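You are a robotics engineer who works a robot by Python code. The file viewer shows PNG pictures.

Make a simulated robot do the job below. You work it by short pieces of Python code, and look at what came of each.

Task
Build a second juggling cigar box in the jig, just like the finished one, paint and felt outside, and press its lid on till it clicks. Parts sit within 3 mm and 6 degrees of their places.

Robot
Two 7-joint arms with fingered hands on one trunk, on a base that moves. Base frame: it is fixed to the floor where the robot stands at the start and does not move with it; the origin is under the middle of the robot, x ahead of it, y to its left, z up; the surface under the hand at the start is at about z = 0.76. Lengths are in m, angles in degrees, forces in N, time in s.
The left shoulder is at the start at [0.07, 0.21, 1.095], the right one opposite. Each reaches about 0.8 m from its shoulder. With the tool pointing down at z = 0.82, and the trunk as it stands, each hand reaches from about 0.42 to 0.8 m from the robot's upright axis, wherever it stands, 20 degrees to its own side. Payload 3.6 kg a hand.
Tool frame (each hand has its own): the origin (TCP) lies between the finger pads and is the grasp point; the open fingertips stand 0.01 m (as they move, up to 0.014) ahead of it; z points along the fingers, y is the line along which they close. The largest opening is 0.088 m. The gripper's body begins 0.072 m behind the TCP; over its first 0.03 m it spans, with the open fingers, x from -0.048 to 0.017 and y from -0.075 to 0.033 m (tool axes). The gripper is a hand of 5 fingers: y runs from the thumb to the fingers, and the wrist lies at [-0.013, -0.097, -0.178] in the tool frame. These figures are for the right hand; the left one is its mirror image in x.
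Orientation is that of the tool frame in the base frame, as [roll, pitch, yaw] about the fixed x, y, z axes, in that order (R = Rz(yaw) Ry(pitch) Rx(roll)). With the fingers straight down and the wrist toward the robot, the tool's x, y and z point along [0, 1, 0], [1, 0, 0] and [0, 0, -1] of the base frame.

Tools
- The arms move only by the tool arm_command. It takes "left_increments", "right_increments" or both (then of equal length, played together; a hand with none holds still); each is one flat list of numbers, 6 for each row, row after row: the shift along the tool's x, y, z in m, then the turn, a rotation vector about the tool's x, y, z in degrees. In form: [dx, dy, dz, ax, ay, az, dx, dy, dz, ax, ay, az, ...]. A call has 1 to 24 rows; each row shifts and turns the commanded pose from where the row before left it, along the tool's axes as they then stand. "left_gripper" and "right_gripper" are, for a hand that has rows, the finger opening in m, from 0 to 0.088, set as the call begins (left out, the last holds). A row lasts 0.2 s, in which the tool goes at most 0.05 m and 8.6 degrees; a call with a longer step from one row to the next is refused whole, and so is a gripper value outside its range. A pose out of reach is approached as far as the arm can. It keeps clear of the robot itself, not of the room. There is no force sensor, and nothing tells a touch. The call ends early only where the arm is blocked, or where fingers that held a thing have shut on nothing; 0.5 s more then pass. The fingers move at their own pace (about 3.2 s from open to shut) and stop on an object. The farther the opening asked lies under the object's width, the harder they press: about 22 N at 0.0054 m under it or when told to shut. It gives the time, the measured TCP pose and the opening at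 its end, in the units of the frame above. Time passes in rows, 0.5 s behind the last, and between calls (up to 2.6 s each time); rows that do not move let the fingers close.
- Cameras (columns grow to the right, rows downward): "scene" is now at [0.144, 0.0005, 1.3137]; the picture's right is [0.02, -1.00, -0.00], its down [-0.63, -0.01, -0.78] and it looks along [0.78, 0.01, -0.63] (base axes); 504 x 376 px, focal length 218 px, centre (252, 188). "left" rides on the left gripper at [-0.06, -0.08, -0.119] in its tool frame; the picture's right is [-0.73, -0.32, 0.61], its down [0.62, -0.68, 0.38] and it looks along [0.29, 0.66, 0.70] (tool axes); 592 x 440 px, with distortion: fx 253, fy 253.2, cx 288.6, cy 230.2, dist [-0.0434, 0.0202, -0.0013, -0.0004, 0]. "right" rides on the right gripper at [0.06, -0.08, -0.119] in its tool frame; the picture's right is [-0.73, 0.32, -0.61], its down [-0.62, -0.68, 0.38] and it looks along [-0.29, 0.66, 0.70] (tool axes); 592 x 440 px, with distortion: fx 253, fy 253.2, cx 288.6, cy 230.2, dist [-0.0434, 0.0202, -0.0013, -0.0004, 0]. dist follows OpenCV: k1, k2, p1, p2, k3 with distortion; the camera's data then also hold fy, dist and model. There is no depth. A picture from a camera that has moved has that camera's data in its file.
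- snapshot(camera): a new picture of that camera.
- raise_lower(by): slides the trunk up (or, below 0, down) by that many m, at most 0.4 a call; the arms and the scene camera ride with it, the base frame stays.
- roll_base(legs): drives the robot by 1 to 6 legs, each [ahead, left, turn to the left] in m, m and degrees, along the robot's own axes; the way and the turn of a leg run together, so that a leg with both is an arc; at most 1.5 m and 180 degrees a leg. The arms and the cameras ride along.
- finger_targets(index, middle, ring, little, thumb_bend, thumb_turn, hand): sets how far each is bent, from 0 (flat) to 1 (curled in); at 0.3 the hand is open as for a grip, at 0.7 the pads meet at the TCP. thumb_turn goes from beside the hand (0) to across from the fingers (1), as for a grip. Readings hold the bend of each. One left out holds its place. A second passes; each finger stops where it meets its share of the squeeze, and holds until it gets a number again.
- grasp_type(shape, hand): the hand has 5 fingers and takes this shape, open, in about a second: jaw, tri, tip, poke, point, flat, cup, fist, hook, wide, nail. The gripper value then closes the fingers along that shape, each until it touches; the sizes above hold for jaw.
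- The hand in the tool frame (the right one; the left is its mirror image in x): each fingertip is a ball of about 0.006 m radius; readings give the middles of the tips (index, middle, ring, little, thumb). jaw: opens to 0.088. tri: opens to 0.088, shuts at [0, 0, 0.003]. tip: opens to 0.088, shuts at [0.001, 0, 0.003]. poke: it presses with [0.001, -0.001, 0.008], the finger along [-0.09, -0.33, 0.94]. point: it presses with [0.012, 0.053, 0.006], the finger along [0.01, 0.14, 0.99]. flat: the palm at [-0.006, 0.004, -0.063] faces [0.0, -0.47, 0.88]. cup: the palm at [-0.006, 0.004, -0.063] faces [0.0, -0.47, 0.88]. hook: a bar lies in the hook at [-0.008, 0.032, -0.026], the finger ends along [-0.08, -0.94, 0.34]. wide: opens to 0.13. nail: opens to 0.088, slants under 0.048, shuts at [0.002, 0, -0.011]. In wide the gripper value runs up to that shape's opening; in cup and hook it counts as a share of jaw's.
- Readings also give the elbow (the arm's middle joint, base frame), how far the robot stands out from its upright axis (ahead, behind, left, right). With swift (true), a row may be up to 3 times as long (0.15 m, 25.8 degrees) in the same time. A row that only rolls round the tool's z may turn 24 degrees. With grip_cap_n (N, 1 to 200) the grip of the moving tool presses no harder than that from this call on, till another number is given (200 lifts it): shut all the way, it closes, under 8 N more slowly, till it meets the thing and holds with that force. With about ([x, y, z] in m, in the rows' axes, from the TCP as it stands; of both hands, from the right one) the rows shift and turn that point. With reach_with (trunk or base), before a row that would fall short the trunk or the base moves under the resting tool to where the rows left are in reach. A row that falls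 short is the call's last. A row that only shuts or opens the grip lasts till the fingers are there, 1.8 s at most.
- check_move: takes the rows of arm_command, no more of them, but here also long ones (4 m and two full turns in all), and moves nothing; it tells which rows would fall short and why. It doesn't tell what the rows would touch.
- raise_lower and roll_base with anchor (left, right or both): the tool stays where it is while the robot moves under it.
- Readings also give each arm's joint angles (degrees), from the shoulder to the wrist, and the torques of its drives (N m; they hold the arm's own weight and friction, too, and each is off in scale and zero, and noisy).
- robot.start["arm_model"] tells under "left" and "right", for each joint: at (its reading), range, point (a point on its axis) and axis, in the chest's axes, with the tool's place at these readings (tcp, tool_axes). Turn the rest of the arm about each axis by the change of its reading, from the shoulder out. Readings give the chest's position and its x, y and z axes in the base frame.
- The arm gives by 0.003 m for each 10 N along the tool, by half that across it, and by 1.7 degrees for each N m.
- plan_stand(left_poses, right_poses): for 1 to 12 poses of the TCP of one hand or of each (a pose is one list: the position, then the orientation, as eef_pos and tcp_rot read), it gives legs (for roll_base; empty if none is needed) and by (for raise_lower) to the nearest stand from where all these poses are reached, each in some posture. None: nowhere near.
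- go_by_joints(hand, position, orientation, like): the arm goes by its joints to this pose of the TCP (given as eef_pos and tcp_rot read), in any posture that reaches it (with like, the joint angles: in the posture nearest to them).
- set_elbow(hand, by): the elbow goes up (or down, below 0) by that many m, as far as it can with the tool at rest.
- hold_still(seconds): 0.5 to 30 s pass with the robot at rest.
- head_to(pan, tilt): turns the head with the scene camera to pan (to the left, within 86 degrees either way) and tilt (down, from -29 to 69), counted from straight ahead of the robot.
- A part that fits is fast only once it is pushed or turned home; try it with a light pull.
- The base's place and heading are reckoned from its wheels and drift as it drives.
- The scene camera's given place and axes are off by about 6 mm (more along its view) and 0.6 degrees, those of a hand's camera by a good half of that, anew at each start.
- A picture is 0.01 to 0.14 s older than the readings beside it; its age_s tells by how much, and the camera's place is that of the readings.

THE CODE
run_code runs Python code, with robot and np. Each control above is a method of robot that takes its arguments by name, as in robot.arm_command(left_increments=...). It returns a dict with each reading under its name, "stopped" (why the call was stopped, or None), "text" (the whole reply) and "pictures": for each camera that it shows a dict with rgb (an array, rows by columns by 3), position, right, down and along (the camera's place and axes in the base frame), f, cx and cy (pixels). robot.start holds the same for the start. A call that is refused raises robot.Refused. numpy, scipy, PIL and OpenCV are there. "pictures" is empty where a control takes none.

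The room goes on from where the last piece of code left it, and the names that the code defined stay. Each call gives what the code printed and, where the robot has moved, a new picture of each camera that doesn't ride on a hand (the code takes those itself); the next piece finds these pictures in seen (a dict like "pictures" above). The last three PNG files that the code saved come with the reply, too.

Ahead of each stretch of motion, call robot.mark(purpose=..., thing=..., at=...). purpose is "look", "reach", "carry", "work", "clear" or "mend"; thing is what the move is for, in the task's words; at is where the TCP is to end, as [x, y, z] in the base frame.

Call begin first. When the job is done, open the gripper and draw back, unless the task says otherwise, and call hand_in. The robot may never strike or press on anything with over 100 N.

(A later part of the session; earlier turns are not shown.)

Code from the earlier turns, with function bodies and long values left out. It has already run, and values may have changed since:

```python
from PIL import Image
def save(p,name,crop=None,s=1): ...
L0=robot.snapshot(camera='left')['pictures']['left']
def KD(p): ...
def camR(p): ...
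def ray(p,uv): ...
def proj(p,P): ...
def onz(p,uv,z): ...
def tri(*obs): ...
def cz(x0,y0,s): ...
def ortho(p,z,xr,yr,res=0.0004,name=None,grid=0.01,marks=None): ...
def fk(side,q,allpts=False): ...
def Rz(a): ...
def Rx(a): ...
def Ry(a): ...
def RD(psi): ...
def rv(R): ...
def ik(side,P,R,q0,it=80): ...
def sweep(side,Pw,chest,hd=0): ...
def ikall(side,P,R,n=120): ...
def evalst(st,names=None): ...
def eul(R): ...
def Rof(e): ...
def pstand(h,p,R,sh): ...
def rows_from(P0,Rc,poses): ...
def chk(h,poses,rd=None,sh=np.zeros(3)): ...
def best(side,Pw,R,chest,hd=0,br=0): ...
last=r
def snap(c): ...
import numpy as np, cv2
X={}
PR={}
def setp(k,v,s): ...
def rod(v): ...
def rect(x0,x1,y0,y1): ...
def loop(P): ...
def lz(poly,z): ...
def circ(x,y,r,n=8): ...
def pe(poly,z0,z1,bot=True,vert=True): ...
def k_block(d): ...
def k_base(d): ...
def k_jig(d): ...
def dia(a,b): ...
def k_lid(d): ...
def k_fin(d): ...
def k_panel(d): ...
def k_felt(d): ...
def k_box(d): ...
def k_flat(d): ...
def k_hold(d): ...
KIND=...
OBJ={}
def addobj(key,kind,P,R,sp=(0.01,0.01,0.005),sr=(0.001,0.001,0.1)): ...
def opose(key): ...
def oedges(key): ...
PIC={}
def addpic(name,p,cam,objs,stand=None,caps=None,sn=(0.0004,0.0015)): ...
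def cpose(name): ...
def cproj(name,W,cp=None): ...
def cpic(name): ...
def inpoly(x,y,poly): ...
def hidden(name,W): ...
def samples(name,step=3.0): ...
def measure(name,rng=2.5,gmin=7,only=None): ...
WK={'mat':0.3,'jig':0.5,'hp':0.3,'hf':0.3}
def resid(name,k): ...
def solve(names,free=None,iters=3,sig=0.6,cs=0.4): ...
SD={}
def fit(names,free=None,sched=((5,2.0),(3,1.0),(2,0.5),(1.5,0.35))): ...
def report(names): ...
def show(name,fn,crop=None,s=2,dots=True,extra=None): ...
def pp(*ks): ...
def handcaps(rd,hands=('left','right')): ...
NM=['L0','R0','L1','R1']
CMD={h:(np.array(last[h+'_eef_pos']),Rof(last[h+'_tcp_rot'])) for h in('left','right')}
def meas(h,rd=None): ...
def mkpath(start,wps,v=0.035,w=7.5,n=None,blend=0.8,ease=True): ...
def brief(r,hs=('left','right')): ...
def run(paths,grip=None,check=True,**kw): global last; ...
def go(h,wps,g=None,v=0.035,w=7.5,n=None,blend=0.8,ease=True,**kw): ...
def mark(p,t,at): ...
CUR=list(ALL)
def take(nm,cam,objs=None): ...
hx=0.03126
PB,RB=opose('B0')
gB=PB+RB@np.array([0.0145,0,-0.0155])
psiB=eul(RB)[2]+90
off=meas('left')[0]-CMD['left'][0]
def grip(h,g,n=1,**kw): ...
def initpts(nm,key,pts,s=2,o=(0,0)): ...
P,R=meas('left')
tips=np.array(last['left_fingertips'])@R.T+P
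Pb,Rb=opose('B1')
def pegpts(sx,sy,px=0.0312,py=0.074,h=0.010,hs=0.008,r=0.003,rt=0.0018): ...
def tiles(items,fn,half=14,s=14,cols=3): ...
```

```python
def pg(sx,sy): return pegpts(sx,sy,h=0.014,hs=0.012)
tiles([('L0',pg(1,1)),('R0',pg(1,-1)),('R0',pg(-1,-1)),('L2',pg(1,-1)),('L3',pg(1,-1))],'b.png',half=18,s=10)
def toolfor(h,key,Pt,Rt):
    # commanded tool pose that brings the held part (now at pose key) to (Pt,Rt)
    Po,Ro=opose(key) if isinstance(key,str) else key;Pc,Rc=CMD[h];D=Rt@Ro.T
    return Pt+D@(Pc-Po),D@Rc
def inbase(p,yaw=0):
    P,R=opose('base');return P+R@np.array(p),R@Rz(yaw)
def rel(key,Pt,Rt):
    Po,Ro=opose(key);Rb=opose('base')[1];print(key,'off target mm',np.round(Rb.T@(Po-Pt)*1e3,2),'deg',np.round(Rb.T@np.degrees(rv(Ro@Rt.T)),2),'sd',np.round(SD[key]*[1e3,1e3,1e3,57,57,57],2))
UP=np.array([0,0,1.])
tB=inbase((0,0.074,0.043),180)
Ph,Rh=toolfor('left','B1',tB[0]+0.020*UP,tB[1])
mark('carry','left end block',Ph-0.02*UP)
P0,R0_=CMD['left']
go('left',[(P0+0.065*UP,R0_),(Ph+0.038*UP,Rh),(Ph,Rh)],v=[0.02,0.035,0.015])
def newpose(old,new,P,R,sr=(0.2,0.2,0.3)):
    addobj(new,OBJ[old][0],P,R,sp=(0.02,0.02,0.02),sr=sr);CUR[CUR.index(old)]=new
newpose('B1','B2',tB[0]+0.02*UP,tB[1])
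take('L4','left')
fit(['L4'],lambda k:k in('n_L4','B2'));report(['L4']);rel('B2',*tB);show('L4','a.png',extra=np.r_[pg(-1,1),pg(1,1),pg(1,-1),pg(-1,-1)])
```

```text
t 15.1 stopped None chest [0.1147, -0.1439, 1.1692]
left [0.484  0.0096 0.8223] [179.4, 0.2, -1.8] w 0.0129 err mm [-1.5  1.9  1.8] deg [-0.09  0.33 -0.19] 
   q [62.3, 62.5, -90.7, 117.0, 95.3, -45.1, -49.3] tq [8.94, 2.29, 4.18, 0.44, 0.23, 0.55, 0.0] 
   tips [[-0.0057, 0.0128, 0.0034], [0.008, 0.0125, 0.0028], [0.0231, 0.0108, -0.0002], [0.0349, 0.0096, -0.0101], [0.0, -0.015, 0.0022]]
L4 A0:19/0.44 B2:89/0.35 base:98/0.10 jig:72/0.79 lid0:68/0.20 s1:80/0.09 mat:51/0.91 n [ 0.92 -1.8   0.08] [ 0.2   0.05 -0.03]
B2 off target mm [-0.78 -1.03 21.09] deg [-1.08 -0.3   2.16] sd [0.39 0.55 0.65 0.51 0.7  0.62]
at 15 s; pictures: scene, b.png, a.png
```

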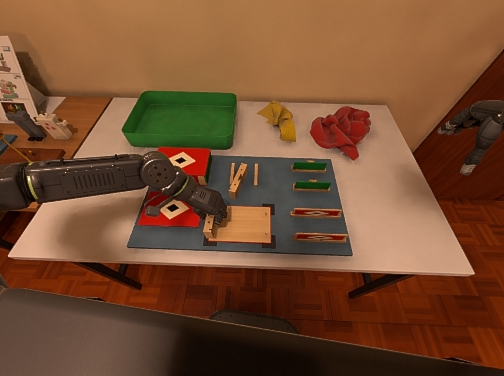

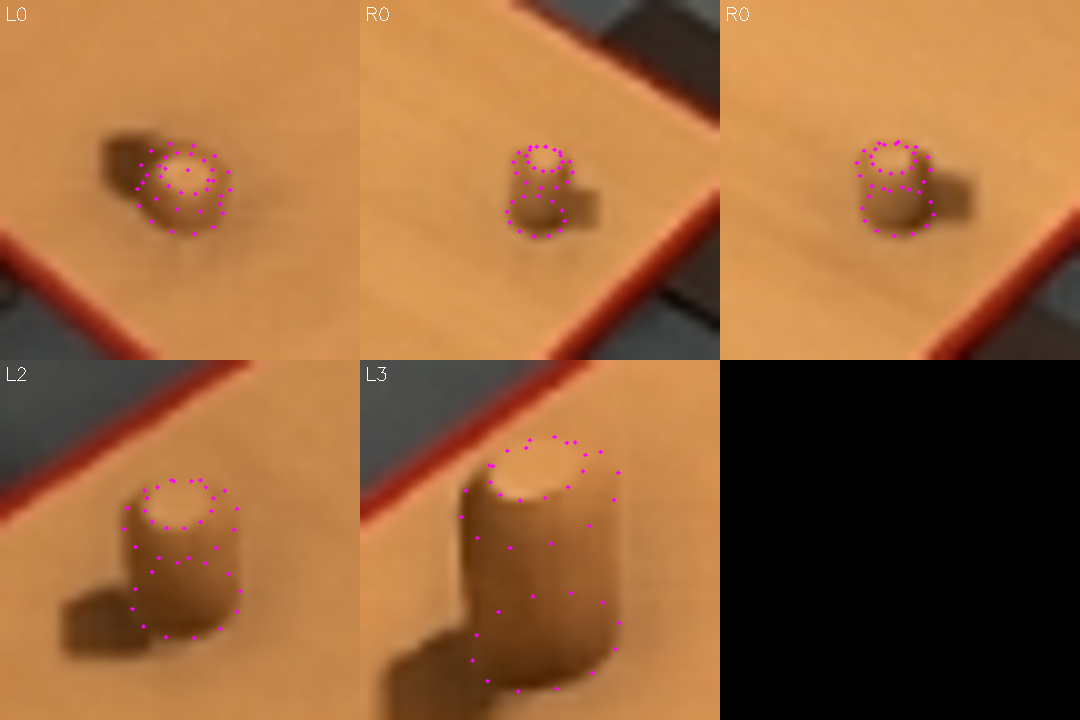

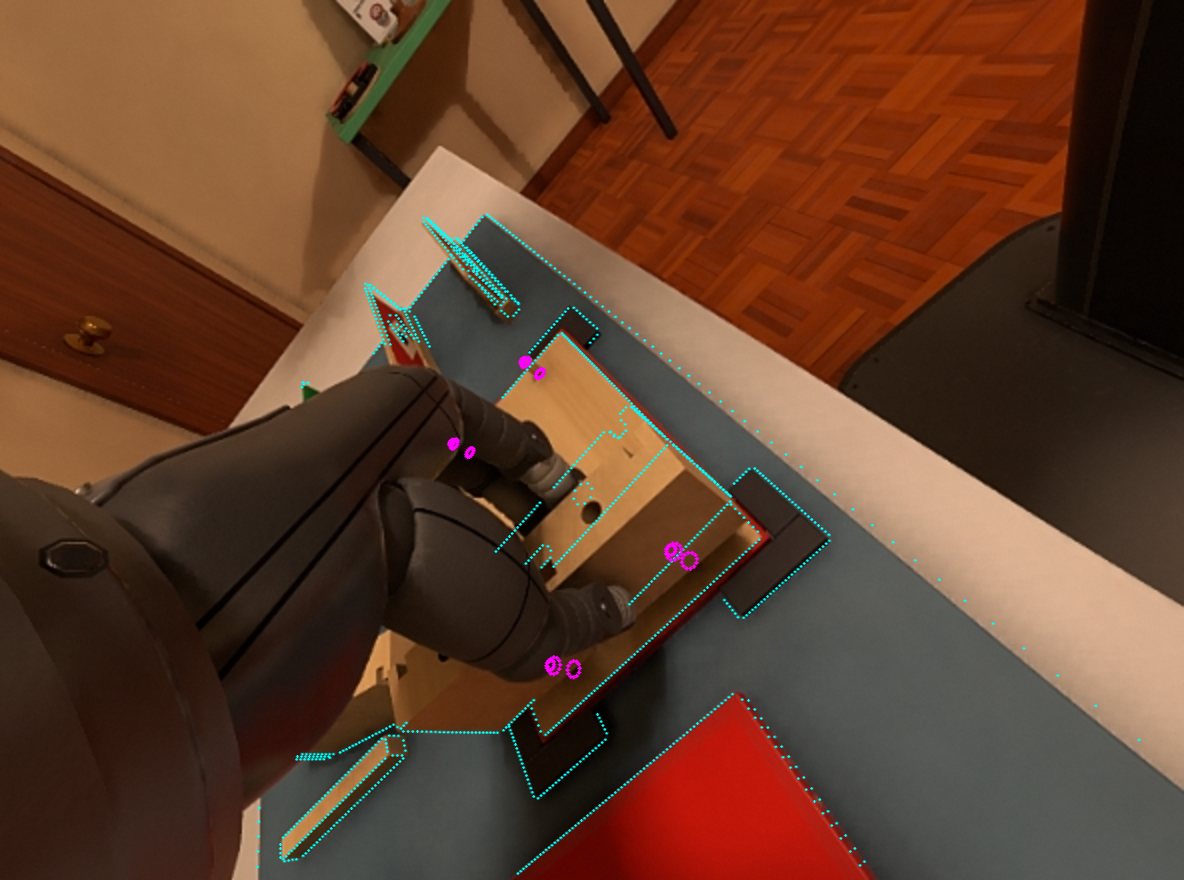

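```python
def k_jig(d):
    a,b,la,lb,t=d;E=[];Pr=[]
    for sx in(1,-1):
        for sy in(1,-1):
            P=[(sx*0.0585,sy*lb),(sx*a,sy*lb),(sx*a,sy*b),(sx*la,sy*b),(sx*la,sy*0.0885),(sx*0.0585,sy*0.0885)]
            E+=lz(P,0)[:4]+lz(P,-t)[:4];Pr.append((P,-t,0))
    return E,Pr
KIND['jig']=(k_jig,'d_jig');setp('d_jig',list(X['d_jig'][:4])+[0.004],0.001);X['jig'][2]=0.771
KIND['mat']=(k_box,'d_mat');setp('d_mat',list(X['d_mat'][:2])+[0.006],[0.01,0.01,0.001]);X['mat'][2]=0.767
WK['jig']=0.3
setp('d_lid',list(X['d_lid'][:2])+[0.006]+list(X['d_lid'][3:]),0.001);setp('d_base',[0.116,0.176,0.006]+list(X['d_base'][3:]),0.001)
def carry_init(old,oldpic,new,newpic):
    Po,Ro=opose(old);C0,Rc0=cpose(oldpic);C1,Rc1=cpose(newpic);D=Rc1@Rc0.T
    addobj(new,OBJ[old][0],C1+D@(Po-C0),D@Ro,sp=(0.02,0.02,0.02),sr=(0.2,0.2,0.3))
carry_init('B1','L3','B2','L4')
initpts('L4','B2',[((hx,0,0),(592,512)),((0.058,-0.01,0),(685,467)),((0.058,-0.01,-0.043),(745,522)),((-0.058,-0.01,0),(398,728)),((-0.058,0.01,0),(389,674))])
NM+=['L3','L4']
fit(NM,None,((2,0.7),(1.5,0.4),(1.5,0.3),(1.5,0.3)));report(NM);rel('B2',*inbase((0,0.074,0.043),180));pp('base','jig','mat','lid0')
for k in('m_left','d_block','d_base','d_lid','d_jig','d_mat'): print(k,np.round(X[k]*1e3,2))
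show('L4','a.png',(170,140,430,410),4.5);show('L4','b.png',(170,140,430,410),4.5,False)
```

```text
pt res [array([ 0.5, -0.2]), array([-0.5,  0.1]), array([0., 0.]), array([0.1, 1.1]), array([-0.1, -1.1])]
L0 A0:172/0.05 B0:170/0.07 base:102/0.03 jig:78/0.43 lid0:236/0.07 fin:71/0.06 s1:69/0.07 s2:71/0.06 mat:52/0.06 label:57/0.03 n [0.23 0.05 0.11] [-0.03  0.02 -0.  ]
R0 A0:155/0.08 B0:127/0.09 base:89/0.05 jig:88/0.43 s1:14/0.04 s2:31/0.10 mat:173/0.07 n [-0.03 -0.11 -0.04] [ 0.03 -0.    0.04]
L1 A0:139/0.06 B0:158/0.04 base:35/0.06 jig:39/0.48 fin:12/0.05 s1:77/0.07 s2:81/0.06 mat:64/0.08 label:11/0.05 n [-0.12  0.02 -0.05] [ 0.01 -0.01  0.01]
R1 B0:67/0.06 mat:204/0.49 n [-0.    0.11  0.06] [-0.04  0.01 -0.03]
L2 A0:214/0.10 B0:117/0.04 base:82/0.05 jig:83/0.32 s2:89/0.06 mat:66/0.07 n [-0.35  0.35 -0.28] [ 0.   -0.01 -0.01]
L3 A0:217/0.09 base:36/0.03 jig:77/0.33 s2:116/0.08 mat:50/0.15 B1:127/0.07 n [ 0.09 -0.1   0.49] [-0.02  0.01  0.01]
L4 A0:19/0.28 base:96/0.05 jig:93/0.66 lid0:67/0.07 s1:81/0.09 mat:85/0.06 B2:157/0.05 n [ 0.16 -0.33 -0.26] [ 0.06 -0.02 -0.  ]
B2 off target mm [-0.19  3.08 20.69] deg [-1.49  0.4  -2.9 ] sd [0.56 0.64 1.39 0.26 0.19 0.18]
base [506.88 -64.25 772.96] [ 0.01 -0.01  6.18] sd [0.57 0.61 1.36 0.05 0.05 0.14]
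jig [507.47 -64.51 770.43] [0.   0.   6.12] sd [0.68 0.8  1.55 0.06 0.06 0.25]
mat [601.75 -53.93 766.25] [-0.   -0.    6.18] sd [0.64 0.94 1.48 0.05 0.05 0.15]
lid0 [522.85 146.   780.  ] [-0.19  0.07  6.08] sd [0.63 0.61 1.46 0.28 0.32 0.16]
m_left [ 1.99 -1.03  1.62  3.95  1.28  4.67]
d_block [115.43  20.05  43.09  50.73   4.62   6.03  16.09  28.12   2.95   8.01  31.14   3.2   -0.  ]
d_base [116.   176.     6.   111.61 172.08  31.2   74.     3.     8.  ]
d_lid [115.07 175.94   5.5   38.04  49.9   14.89  20.12]
d_jig [ 71.07 100.84  31.9   62.75   3.73]
d_mat [351.3  623.64   6.01]
at 15 s; pictures: a.png, b.png
```

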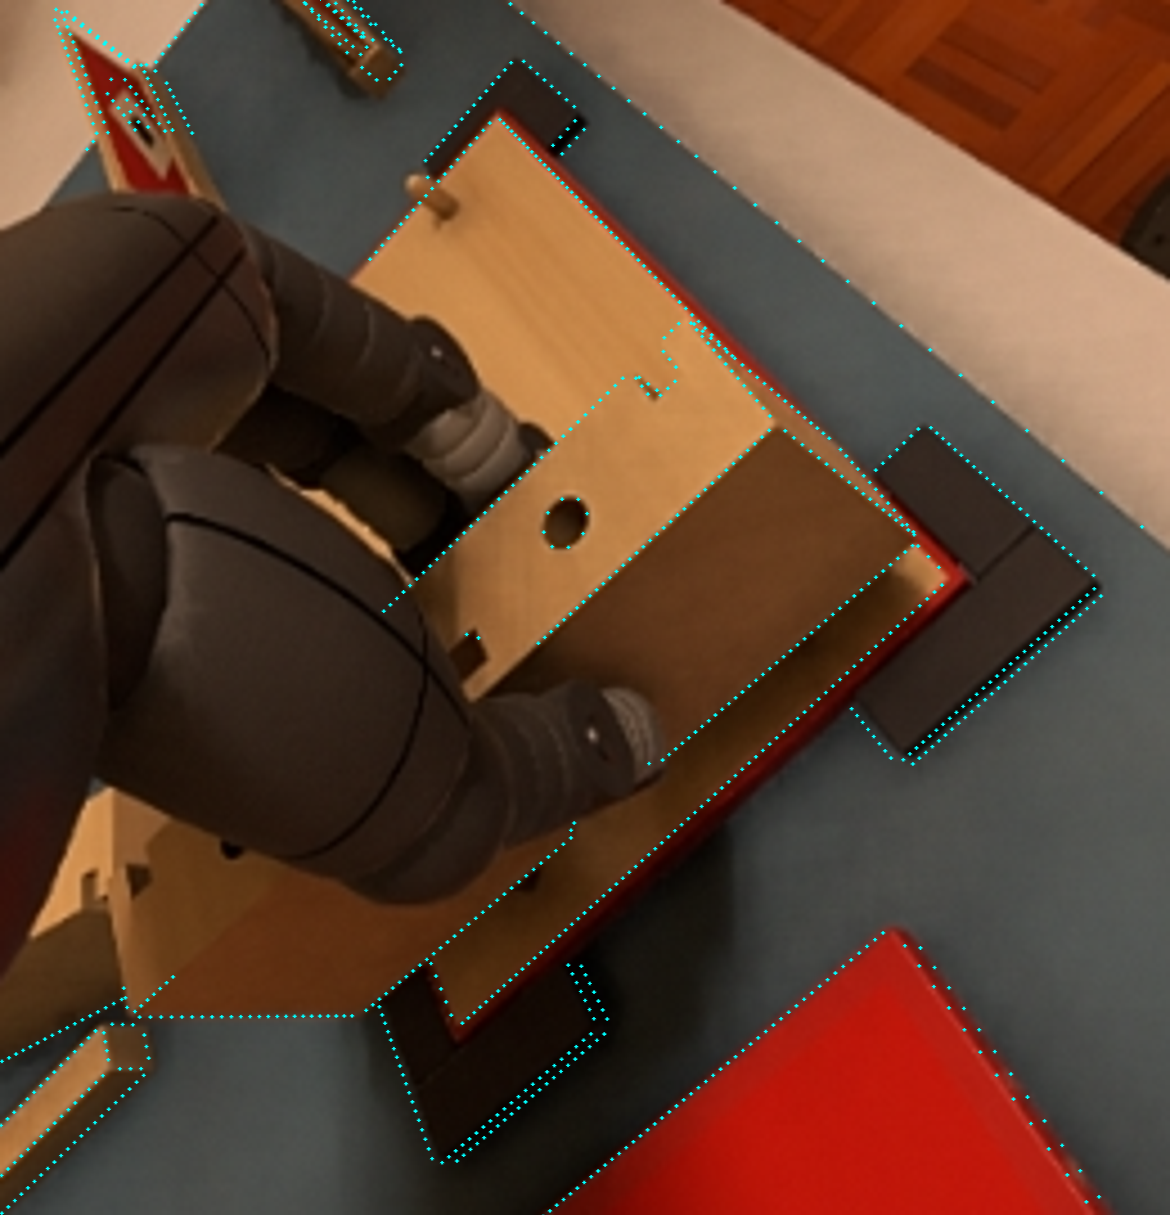

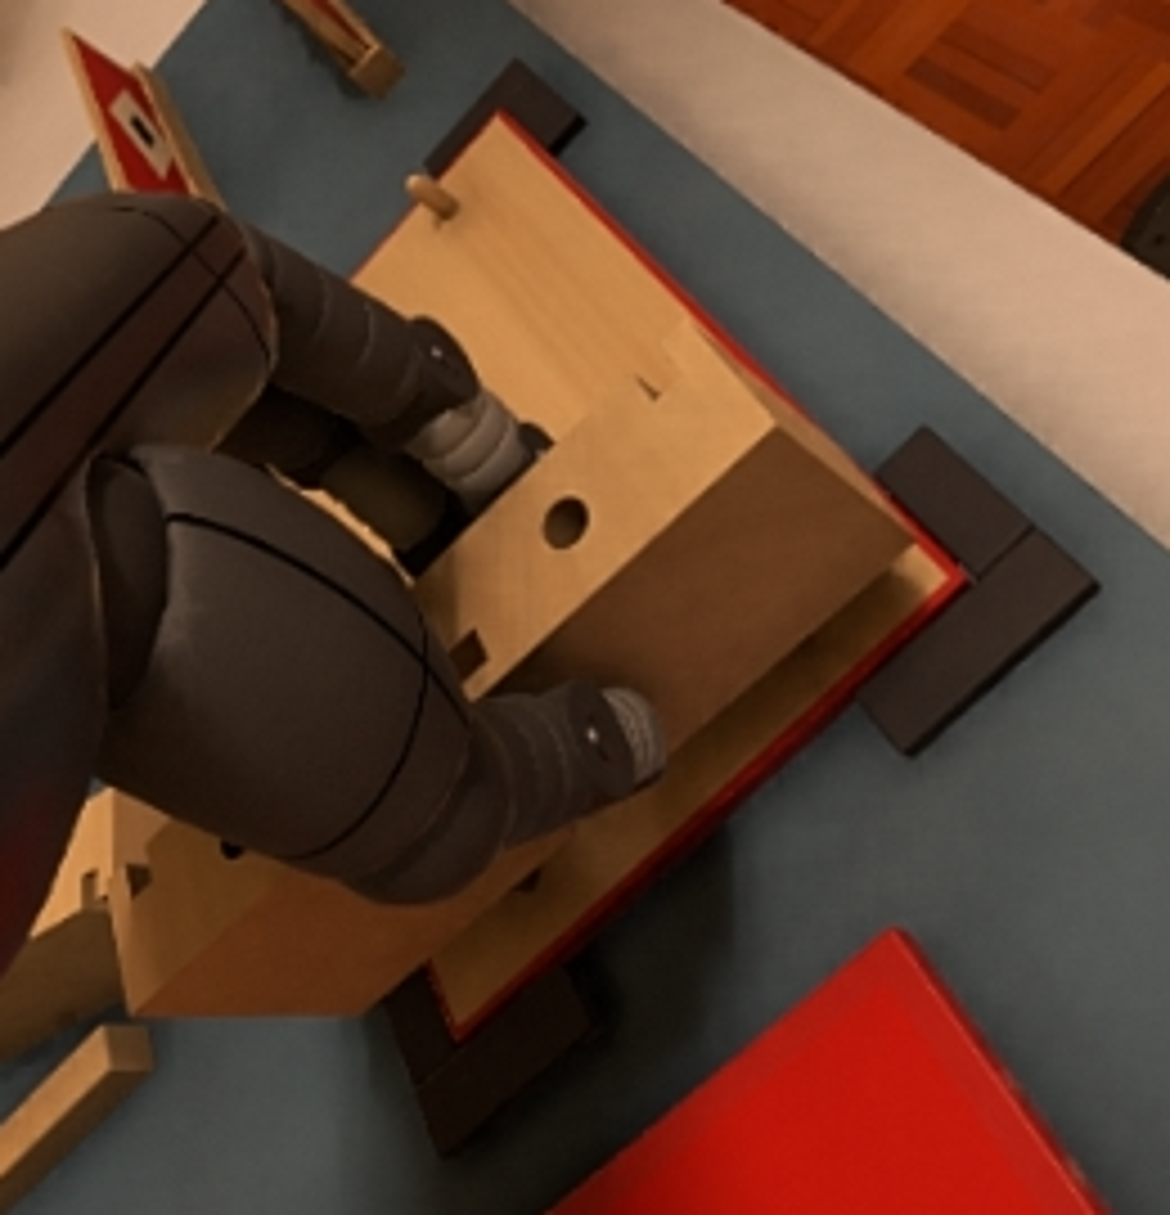

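```python
CNT={'left':4,'right':1,'scene':1};LASTPIC={'left':'L4'}
def look(cam,objs=None):
    CNT[cam]+=1;nm=cam[0].upper()+str(CNT[cam]);take(nm,cam,objs);prev=LASTPIC.get(cam);LASTPIC[cam]=nm;return nm,prev
def fitcam(nm,excl=()):
    for rng,cs in((5,2.0),(3,1.0),(2,0.5),(1.5,0.3)):
        measure(nm,rng)
        for k in excl: PIC[nm]['obs'].pop(k,None)
        solve([nm],lambda k:k=='n_'+nm,2,cs=cs)
def track(h,old,sched=((4,1.5),(3,1.0),(2,0.5),(1.5,0.3),(1.5,0.3))):
    stem=old.split('_')[0];new='%s_%s%d'%(stem,h[0],CNT[h]+1);CUR[CUR.index(old)]=new
    addobj(new,OBJ[old][0],*opose(old));nm,prev=look(h)
    carry_init(old,prev,new,nm);fitcam(nm,[new]);carry_init(old,prev,new,nm)
    fit([nm],lambda k:k in(new,),sched);report([nm]);return new,nm
tB=inbase((0,0.074,0.043),180)
go('left',[toolfor('left','B2',tB[0]+0.016*UP,tB[1])],n=3)
kB,nm=track('left','B2');rel(kB,*tB);show(nm,'a.png',(170,140,430,410),4)
```

```text
t 16.2 stopped None chest [0.1148, -0.144, 1.1692]
left [0.4859 0.005  0.8164] [-179.2, -0.1, 0.9] w 0.0129 err mm [-0.5  0.5  0.8] deg [-0.23  0.25 -0.39] 
   q [62.3, 61.7, -91.5, 117.8, 90.1, -43.9, -42.8] tq [9.07, 1.31, 4.36, 1.0, 0.19, 0.51, 0.07] 
   tips [[-0.0057, 0.0128, 0.0034], [0.008, 0.0125, 0.0028], [0.0231, 0.0108, -0.0002], [0.0349, 0.0096, -0.0101], [0.0, -0.015, 0.0022]]
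L5 A0:6/0.31 base:110/0.06 jig:97/0.61 lid0:65/0.08 s1:73/0.07 mat:96/0.20 B2_l5:160/0.05 n [ 1.08  0.25 -0.24] [0.04 0.13 0.05]
B2_l5 off target mm [ 0.49 -0.75 16.34] deg [-0.11 -0.08 -0.22] sd [0.09 0.19 0.26 0.17 0.17 0.12]
at 16 s; pictures: scene, a.png
```

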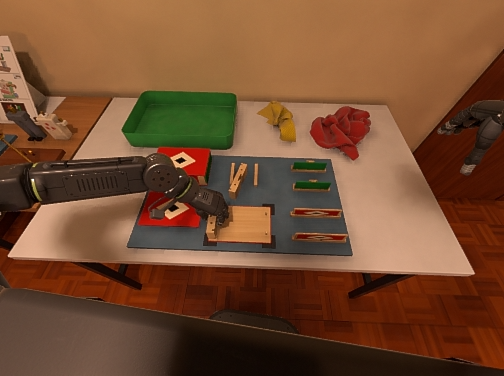

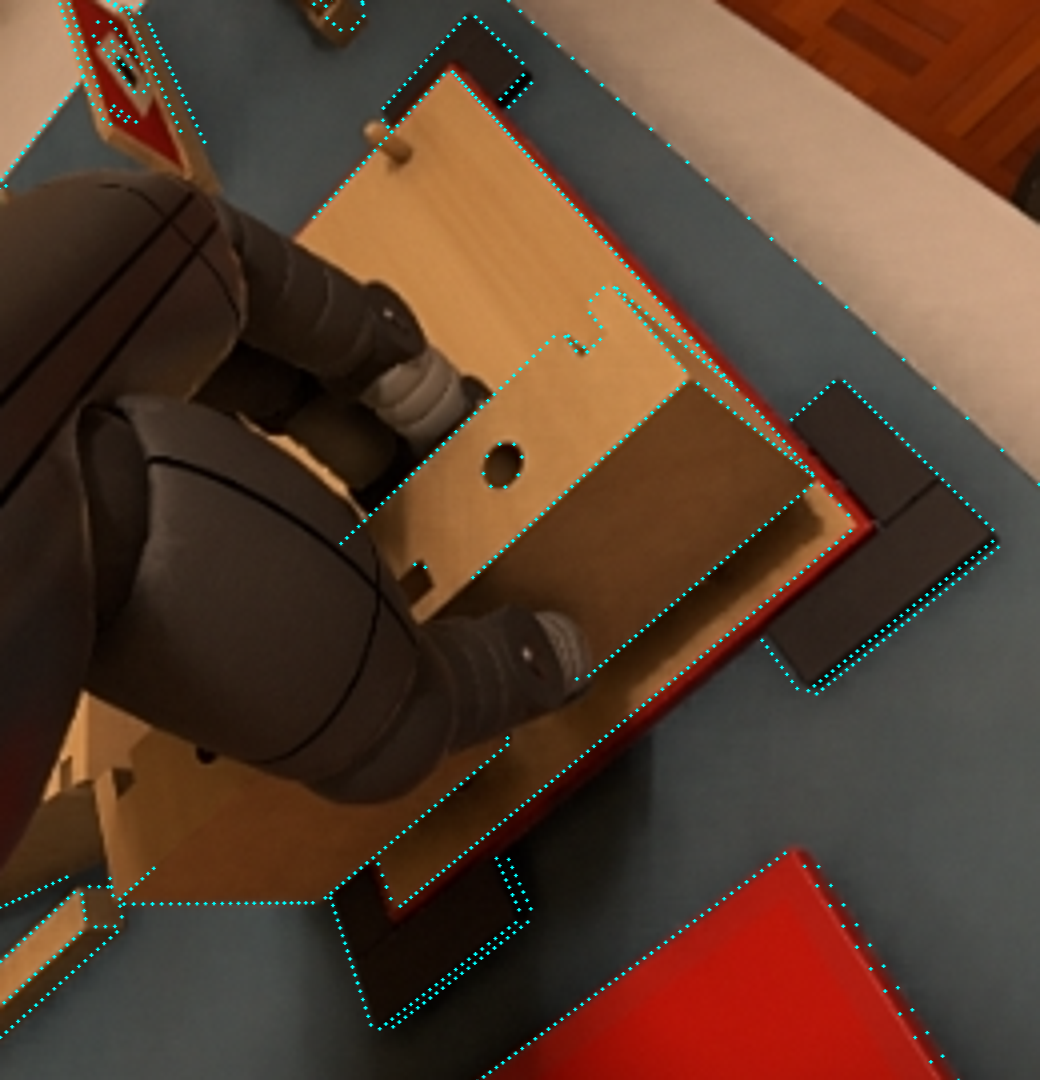

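```python
Pa,Ra=toolfor('left',kB,tB[0]+0.015*UP,tB[1])
go('left',[(Pa,Ra),(Pa-0.008*UP,Ra)],v=[0.001,0.003])
kB,nm=track('left',kB);rel(kB,*tB);show(nm,'a.png',(170,140,430,410),3)
```

```text
t 18.1 stopped None chest [0.1148, -0.144, 1.1692]
left [0.4857 0.0056 0.807 ] [-179.2, -0.1, 1.4] w 0.0128 err mm [-0.1  0.5  0.7] deg [-0.34  0.16 -0.11] 
   q [61.1, 61.3, -91.9, 116.9, 89.3, -42.7, -43.0] tq [8.45, 1.36, 4.34, 0.58, 0.09, 0.49, 0.04] 
   tips [[-0.0057, 0.0128, 0.0034], [0.008, 0.0125, 0.0028], [0.0222, 0.0108, 0.0], [0.0349, 0.0096, -0.0101], [0.0, -0.015, 0.0022]]
L6 base:107/0.07 jig:97/0.67 lid0:65/0.12 s1:77/0.06 mat:90/0.12 B2_l6:167/0.06 n [ 1.23  0.19 -0.89] [0.04 0.08 0.03]
B2_l6 off target mm [-0.04 -0.1   6.14] deg [-0.03  0.26  0.23] sd [0.09 0.18 0.24 0.18 0.16 0.12]
at 18 s; pictures: scene, a.png
```

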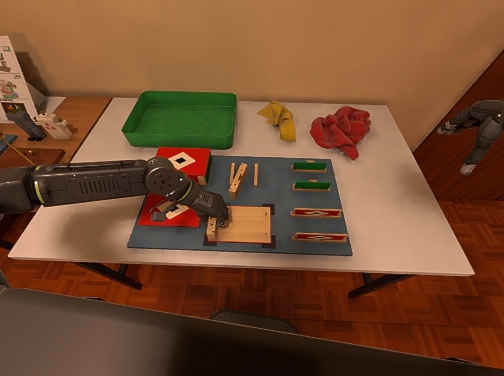

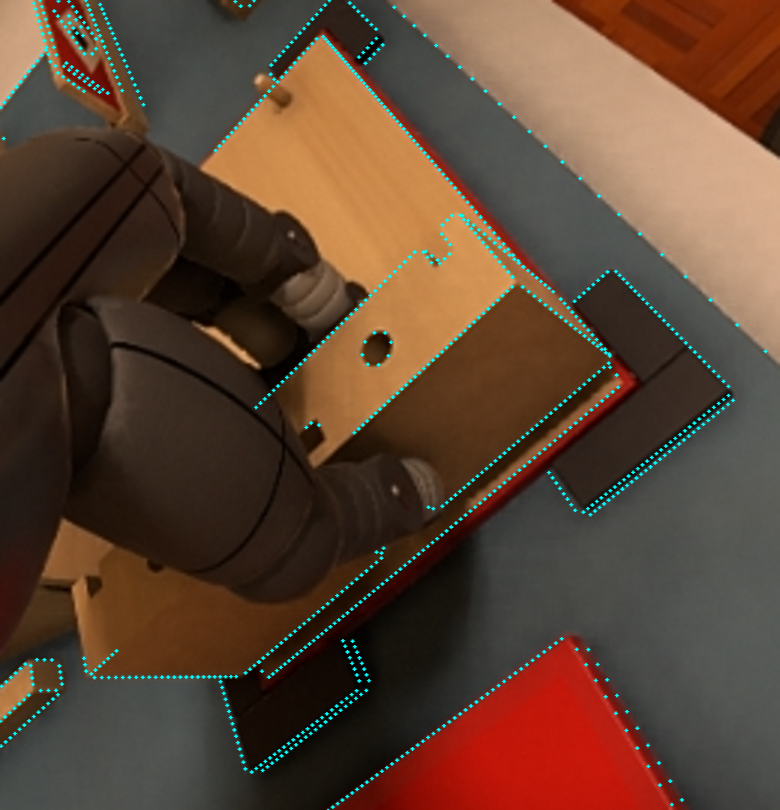

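```python
Pa,Ra=CMD['left'];mark('work','left end block',Pa-0.0062*UP)
go('left',[(Pa-0.0105*UP,Ra)],v=0.003)
kB,nm=track('left',kB);rel(kB,*tB);show(nm,'a.png',(170,140,430,410),3,False)
```

```text
t 19.6 stopped None chest [0.1139, -0.1434, 1.1704]
left [0.4846 0.0058 0.7998] [-178.9, -0.3, 1.4] w 0.0128 err mm [-1.2  0.7  4. ] deg [-0.03 -0.04 -0.11] 
   q [60.4, 60.7, -92.1, 116.0, 88.5, -42.2, -43.2] tq [7.21, 2.03, 2.31, -0.22, -0.4, -0.34, 0.04] 
   tips [[-0.0063, 0.0112, 0.0031], [0.008, 0.0125, 0.0028], [0.0234, 0.01, 0.0004], [0.0349, 0.0096, -0.0101], [-0.0019, -0.0141, 0.002]]
L7 base:103/0.09 jig:99/0.74 lid0:65/0.06 s1:68/0.16 mat:89/0.27 B2_l7:144/0.08 n [1.03 0.85 0.44] [-0.12  0.17  0.02]
B2_l7 off target mm [-0.04  0.21  0.81] deg [0.12 0.21 0.54] sd [0.09 0.18 0.25 0.17 0.16 0.11]
at 20 s; pictures: scene, a.png
```

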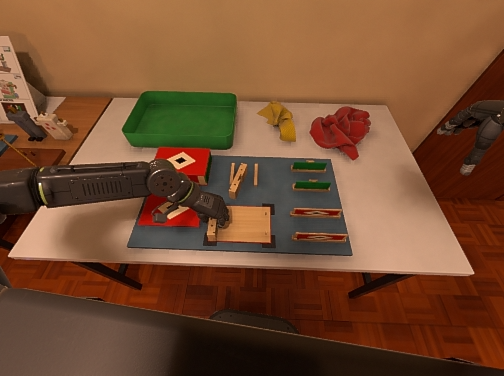

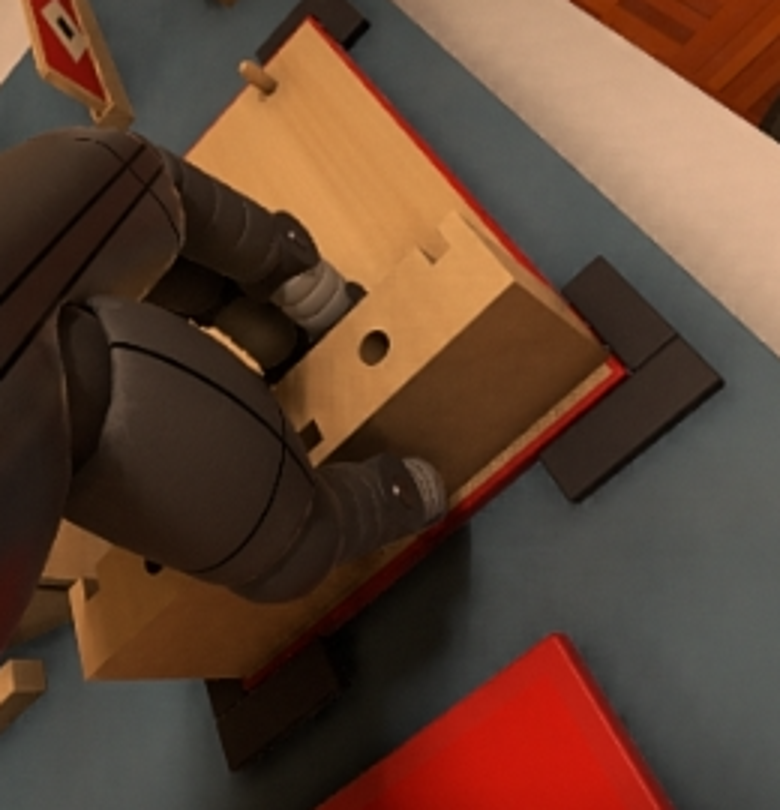

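```python
WK['jig']=0.1;WK['mat']=0.2
NM+=['L5','L6','L7']
for nm in NM: PR['n_'+nm]=(np.zeros(6),np.array([0.0005]*3+[0.001]*3))
fit(NM,None,((1.5,0.4),(1.5,0.3),(1.5,0.3)));report(NM[4:]);tB=inbase((0,0.074,X['d_block'][2]),180)
for k in('B2','B2_l5','B2_l6','B2_l7'): rel(k,*tB)
pp('base','A0','lid0','fin','label');print(X['d_block']*1e3,X['m_left']*1e3,X['i_left'])
show('L7','a.png',(290,210,400,330),9)
```

```text
L2 A0:214/0.09 B0:117/0.04 base:82/0.05 jig:83/0.53 s2:89/0.07 mat:66/0.07 n [-0.73  0.28 -0.28] [-0.   -0.02 -0.02]
L3 A0:217/0.09 base:36/0.04 jig:74/0.28 s2:116/0.08 mat:50/0.19 B1:127/0.06 n [-0.33 -0.19  0.4 ] [-0.02 -0.01 -0.  ]
L4 A0:19/0.26 base:96/0.05 jig:72/0.30 lid0:67/0.06 s1:81/0.09 mat:85/0.07 B2:156/0.05 n [-0.68 -0.75 -0.16] [ 0.03 -0.05 -0.01]
L5 A0:4/0.62 base:110/0.04 jig:77/0.33 lid0:65/0.06 s1:73/0.06 mat:95/0.10 B2_l5:158/0.05 n [ 0.5  -0.09 -0.03] [0.04 0.03 0.03]
L6 base:107/0.05 jig:78/0.31 lid0:65/0.08 s1:74/0.06 mat:90/0.06 B2_l6:166/0.06 n [ 0.55 -0.2  -0.78] [0.02 0.   0.01]
L7 base:103/0.09 jig:77/0.19 lid0:64/0.05 s1:66/0.13 mat:89/0.13 B2_l7:144/0.08 n [0.51 0.78 0.75] [-0.05  0.06 -0.  ]
B2 off target mm [-0.31  2.98 20.71] deg [-1.5   0.36 -2.91] sd [0.53 0.62 1.39 0.24 0.19 0.17]
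B2_l5 off target mm [ 0.36 -0.87 16.19] deg [-0.18 -0.16 -0.21] sd [0.54 0.61 1.39 0.24 0.2  0.17]
B2_l6 off target mm [-0.17 -0.2   6.12] deg [-0.08  0.21  0.24] sd [0.54 0.61 1.39 0.25 0.19 0.17]
B2_l7 off target mm [-0.08  0.05  0.51] deg [-0.01  0.18  0.51] sd [0.54 0.6  1.39 0.23 0.19 0.17]
base [507.21 -64.52 773.21] [0.01 0.   6.26] sd [0.55 0.58 1.35 0.05 0.05 0.12]
A0 [645.23 -34.18 810.33] [-0.    0.01 -9.54] sd [0.5  0.52 1.34 0.05 0.05 0.12]
lid0 [523.01 145.26 779.88] [-0.24  0.08  6.11] sd [0.53 0.55 1.44 0.26 0.27 0.13]
fin [674.36 160.49 822.52] [0.   0.   6.15] sd [0.61 0.6  1.44 0.06 0.06 0.36]
label [599.46 152.41 767.58] [ 0.  -0.   6.2] sd [0.57 0.67 1.6  0.06 0.06 0.25]
[115.0934  19.988   43.0228  50.6053   4.6413   6.0308  16.0551  28.0691   2.9433   7.9837  31.0511   3.2012  -0.0091] [ 2.3804 -0.9871  1.89    3.1347  1.8752  4.1599] [0.0002 0.1851 0.2005 0.0778 0.0007]
at 20 s; pictures: a.png
```

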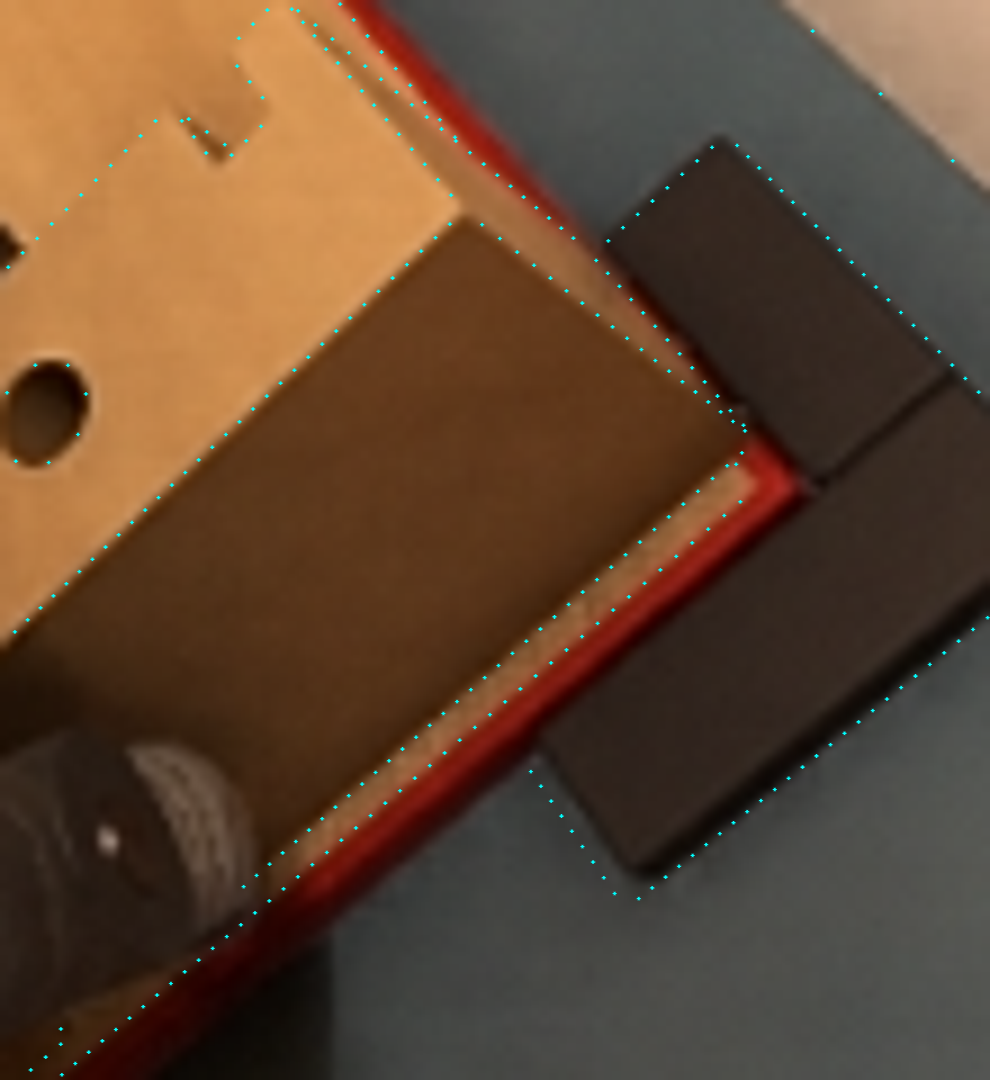

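```python
def viewfrom(h,P,R,W):
    s=-1 if h=='left' else 1
    p=dict(L0);p['position']=np.array(P)+R@np.array([0.06*s,-0.08,-0.119]);p['right']=R@np.array([-0.73,0.32*s,-0.61*s]);p['down']=R@np.array([-0.62*s,-0.68,0.38]);p['along']=R@np.array([-0.29*s,0.66,0.70]);return np.round(proj(p,W))
cor=[inbase((sx*0.058,sy*0.088,z))[0] for z in(0.043,0.09) for sx in(1,-1) for sy in(1,-1)]
for P,ps in(((0.56,0.14,0.88),-55),((0.59,0.13,0.88),-55),((0.58,0.12,0.89),-40)): print(P,ps,viewfrom('left',P,RD(ps),cor).tolist())
parkL=(np.array([0.58,0.13,0.885]),RD(-50))
mark('clear','left end block',parkL[0])
Pa,Ra=CMD['left']
run({'left':[(Pa+0.002*UP,Ra),(Pa+0.004*UP,Ra),(Pa+0.004*UP,Ra)]},{'left':0.042})
```

```text
(0.56, 0.14, 0.88) -55 [[355.0, 178.0], [348.0, 65.0], [514.0, 121.0], [456.0, -5.0], [331.0, 147.0], [329.0, 30.0], [517.0, 62.0], [450.0, -65.0]]
(0.59, 0.13, 0.88) -55 [[388.0, 179.0], [371.0, 57.0], [587.0, 113.0], [498.0, -24.0], [366.0, 144.0], [354.0, 18.0], [617.0, 36.0], [502.0, -99.0]]
(0.58, 0.12, 0.89) -40 [[407.0, 202.0], [430.0, 48.0], [650.0, 189.0], [634.0, -44.0], [388.0, 170.0], [419.0, 1.0], [716.0, 123.0], [699.0, -179.0]]
t 21.5 stopped None chest [0.1146, -0.1435, 1.1701]
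left [0.4833 0.0068 0.7988] [-178.9, -0.2, 1.4] w 0.041 err mm [-2.5  1.7 -1. ] deg [-0.03  0.06 -0.11] 
   q [60.4, 60.9, -92.1, 116.5, 88.3, -42.2, -42.9] tq [8.6, 1.52, 4.08, 0.87, 0.11, 0.51, 0.08] 
   tips [[-0.0056, 0.0274, 0.0031], [0.0085, 0.0278, 0.003], [0.0232, 0.0264, -0.0001], [0.036, 0.0289, -0.01], [0.0004, -0.028, 0.0016]]
at 22 s; pictures: scene
```

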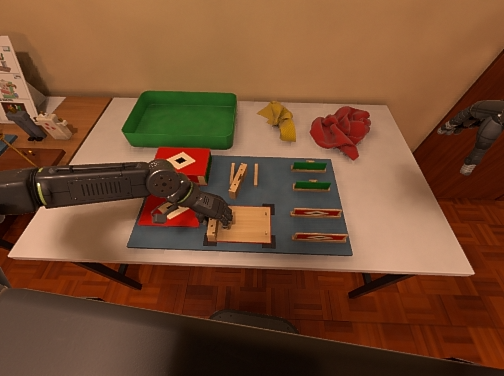

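```python
parkL=(np.array([0.56,0.135,0.92]),RD(-62));print(viewfrom('left',*parkL,cor).tolist())
mark('clear','left end block',parkL[0])
Pa,Ra=CMD['left']
go('left',[(Pa+0.06*UP,Ra),parkL],v=[0.02,0.035])
PA,RA=opose('A0');psiA=eul(RA)[2]+90+5
gA=PA+RA@np.array([-0.0145,0,-0.0155])
pre=gA+np.array([0,-0.01,0.11])
m,q,ph,el=best('right',pre,RD(psiA),np.array(last['chest position']));print(m,q,el)
mark('reach','right end block',gA)
try:
    r=robot.go_by_joints(hand='right',position=[float(v) for v in pre],orientation=[float(v) for v in eul(RD(psiA))],like=[float(v) for v in q]);last=r;CMD['right']=(pre,RD(psiA));brief(r)
except robot.Refused as e: print('refused',e)
```

```text
[[360.0, 204.0], [338.0, 104.0], [487.0, 153.0], [424.0, 49.0], [339.0, 182.0], [321.0, 78.0], [483.0, 113.0], [414.0, 10.0]]
t 24.0 stopped None chest [0.1145, -0.1431, 1.1697]
left [0.5608 0.1354 0.9195] [-179.9, 0.0, 27.9] w 0.041 err mm [ 0.8  0.4 -0.5] deg [ 0.09  0.05 -0.1 ] 
   q [70.7, 78.0, -81.4, 111.9, 104.1, -50.5, -37.5] tq [8.51, 1.39, 5.16, 0.0, 0.14, 0.5, 0.06] 
   tips [[-0.0056, 0.0274, 0.0031], [0.0085, 0.0278, 0.003], [0.0232, 0.0264, -0.0001], [0.036, 0.0289, -0.01], [0.0004, -0.028, 0.0016]]
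34.363672887084505 [ 84.0862  11.3806 -97.5068  75.0571 103.799  -46.6363 -29.2122] [ 0.486  -0.3854  1.1344]
t 28.6 stopped None chest [0.1157, -0.1402, 1.1684]
left [0.5611 0.1349 0.9186] [-180.0, 0.0, 27.9] w 0.041 err mm [ 1.1 -0.1 -1.4] deg [ 0.   0.  -0.1] 
   q [70.9, 78.1, -81.4, 112.3, 103.9, -50.5, -37.2] tq [8.17, 2.22, 4.98, -0.48, 0.21, 0.47, 0.02] 
   tips [[-0.0056, 0.0274, 0.0031], [0.0085, 0.0278, 0.003], [0.0232, 0.0264, -0.0001], [0.036, 0.0289, -0.01], [0.0004, -0.028, 0.0016]]
right [ 0.6308 -0.0425  0.9043] [-179.8, 0.2, 175.4] w 0.0883 err mm [-0.1 -0.7 -0.5] deg [-0.22 -0.18 -0.06] 
   q [82.0, 12.8, -94.0, 77.2, 99.2, -48.4, -26.9] tq [22.47, 0.33, 4.27, 0.31, 0.11, 0.42, 0.06] 
   tips [[0.0048, 0.0492, 0.002], [-0.009, 0.0506, 0.0028], [-0.0227, 0.0504, -0.0007], [-0.036, 0.048, -0.0161], [0.0003, -0.0501, 0.0014]]
at 29 s; pictures: scene
```

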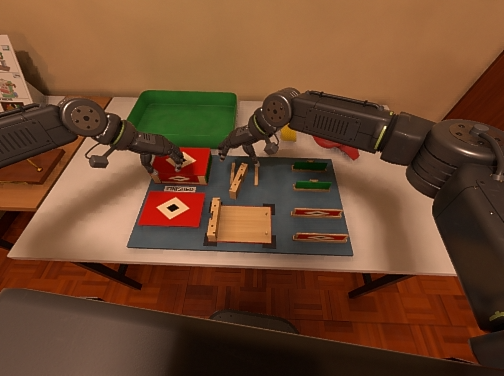

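```python
newpose(kB,'Bf',*tB,sr=(0.01,0.01,0.03))
nl,_=look('left');nr,_=look('right')
fitcam(nl)
fit([nr],lambda k:k in('m_right',),((8,3),(5,2),(3,1)))
NM+=[nl,nr]
fit(NM,None,((3,1),(2,0.5),(1.5,0.3),(1.5,0.3)));report(NM);tB=inbase((0,0.074,X['d_block'][2]),180);rel('Bf',*tB)
pp('base','A0','lid0','fin','label');print(X['d_block']*1e3,X['m_left']*1e3,X['m_right']*1e3,X['i_left'],X['i_right'])
show(nl,'a.png');show(nr,'b.png')
```

```text
L0 A0:172/0.05 B0:170/0.07 base:101/0.03 jig:44/0.40 lid0:236/0.08 fin:71/0.06 s1:68/0.09 s2:71/0.07 mat:52/0.09 label:57/0.03 n [0.38 0.17 0.3 ] [-0.    0.01  0.  ]
R0 A0:155/0.07 B0:126/0.09 base:89/0.05 jig:55/0.59 s1:14/0.06 s2:31/0.10 mat:177/0.11 n [ 0.16 -0.21 -0.23] [ 0.03 -0.    0.02]
L1 A0:139/0.06 B0:158/0.04 base:35/0.06 jig:20/0.47 fin:10/0.03 s1:77/0.07 s2:81/0.06 mat:64/0.09 label:11/0.04 n [-0.05 -0.15  0.09] [ 0.01 -0.01 -0.02]
R1 B0:67/0.08 mat:204/0.36 n [0.01 0.35 0.17] [-0.03  0.01 -0.03]
L2 A0:214/0.10 B0:115/0.04 base:82/0.05 jig:59/0.47 s2:88/0.06 mat:65/0.07 n [-0.72  0.41 -0.35] [-0.01 -0.01  0.  ]
L3 A0:217/0.09 base:36/0.05 jig:56/0.09 s2:116/0.09 mat:48/0.14 B1:125/0.06 n [-0.32 -0.05  0.31] [-0.02 -0.01  0.01]
L4 A0:19/0.22 base:96/0.05 jig:75/0.32 lid0:66/0.08 s1:81/0.09 mat:86/0.06 B2:154/0.05 n [-0.72 -0.74 -0.19] [ 0.03 -0.06 -0.01]
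L5 A0:5/0.37 base:109/0.04 jig:78/0.33 lid0:66/0.07 s1:73/0.06 mat:93/0.11 B2_l5:155/0.05 n [ 0.46 -0.09 -0.04] [0.04 0.03 0.03]
L6 base:106/0.05 jig:81/0.39 lid0:64/0.10 s1:74/0.06 mat:88/0.06 B2_l6:165/0.06 n [ 0.51 -0.2  -0.78] [ 0.02 -0.    0.01]
L7 base:103/0.08 jig:83/0.27 lid0:64/0.05 s1:66/0.13 mat:89/0.15 B2_l7:144/0.08 n [0.47 0.76 0.74] [-0.05  0.05 -0.  ]
L8 A0:123/0.08 Bf:185/0.08 base:112/0.11 jig:87/0.41 lid0:305/0.08 fin:16/0.04 s1:31/0.20 s2:29/0.09 mat:131/0.10 label:73/0.06 n [ 0.01 -0.08 -0.03] [-0.    0.03 -0.04]
R2 A0:161/0.06 Bf:280/0.06 base:78/0.05 jig:49/0.25 lid0:232/0.09 fin:35/0.04 s1:45/0.10 s2:50/0.25 mat:56/0.06 label:39/0.05 n [-0.16 -0.09  0.07] [ 0.01 -0.01  0.04]
Bf off target mm [-0.35  0.05 -0.1 ] deg [-0.1  -0.04  0.19] sd [0.35 0.37 1.33 0.17 0.13 0.12]
base [507.73 -64.48 773.52] [-0.    0.01  6.32] sd [0.37 0.39 1.33 0.05 0.05 0.08]
A0 [645.71 -34.08 810.44] [-0.    0.01 -9.48] sd [0.39 0.43 1.32 0.05 0.05 0.09]
lid0 [523.3  144.93 780.33] [-0.01  0.14  6.24] sd [0.38 0.38 1.33 0.1  0.14 0.09]
fin [674.44 160.42 822.77] [-0.    0.    6.26] sd [0.49 0.5  1.35 0.06 0.06 0.29]
label [599.69 152.28 767.82] [0.   0.   6.29] sd [0.42 0.44 1.37 0.06 0.06 0.15]
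[115.1087  19.9553  43.0836  50.6155   4.7042   6.0113  16.1055  28.0857   2.9359   7.9826  31.062    3.1948  -0.0011] [ 1.9165 -0.9033  2.0129  2.7641  0.9227  3.384 ] [-5.4512 -0.4234  3.514  -2.2808  6.9333  6.4165] [ 0.0003 -0.02    0.1827  0.0937  0.0003] [ 0.0004 -0.0183  0.2516  0.0866  0.0002]
at 29 s; pictures: a.png, b.png
```

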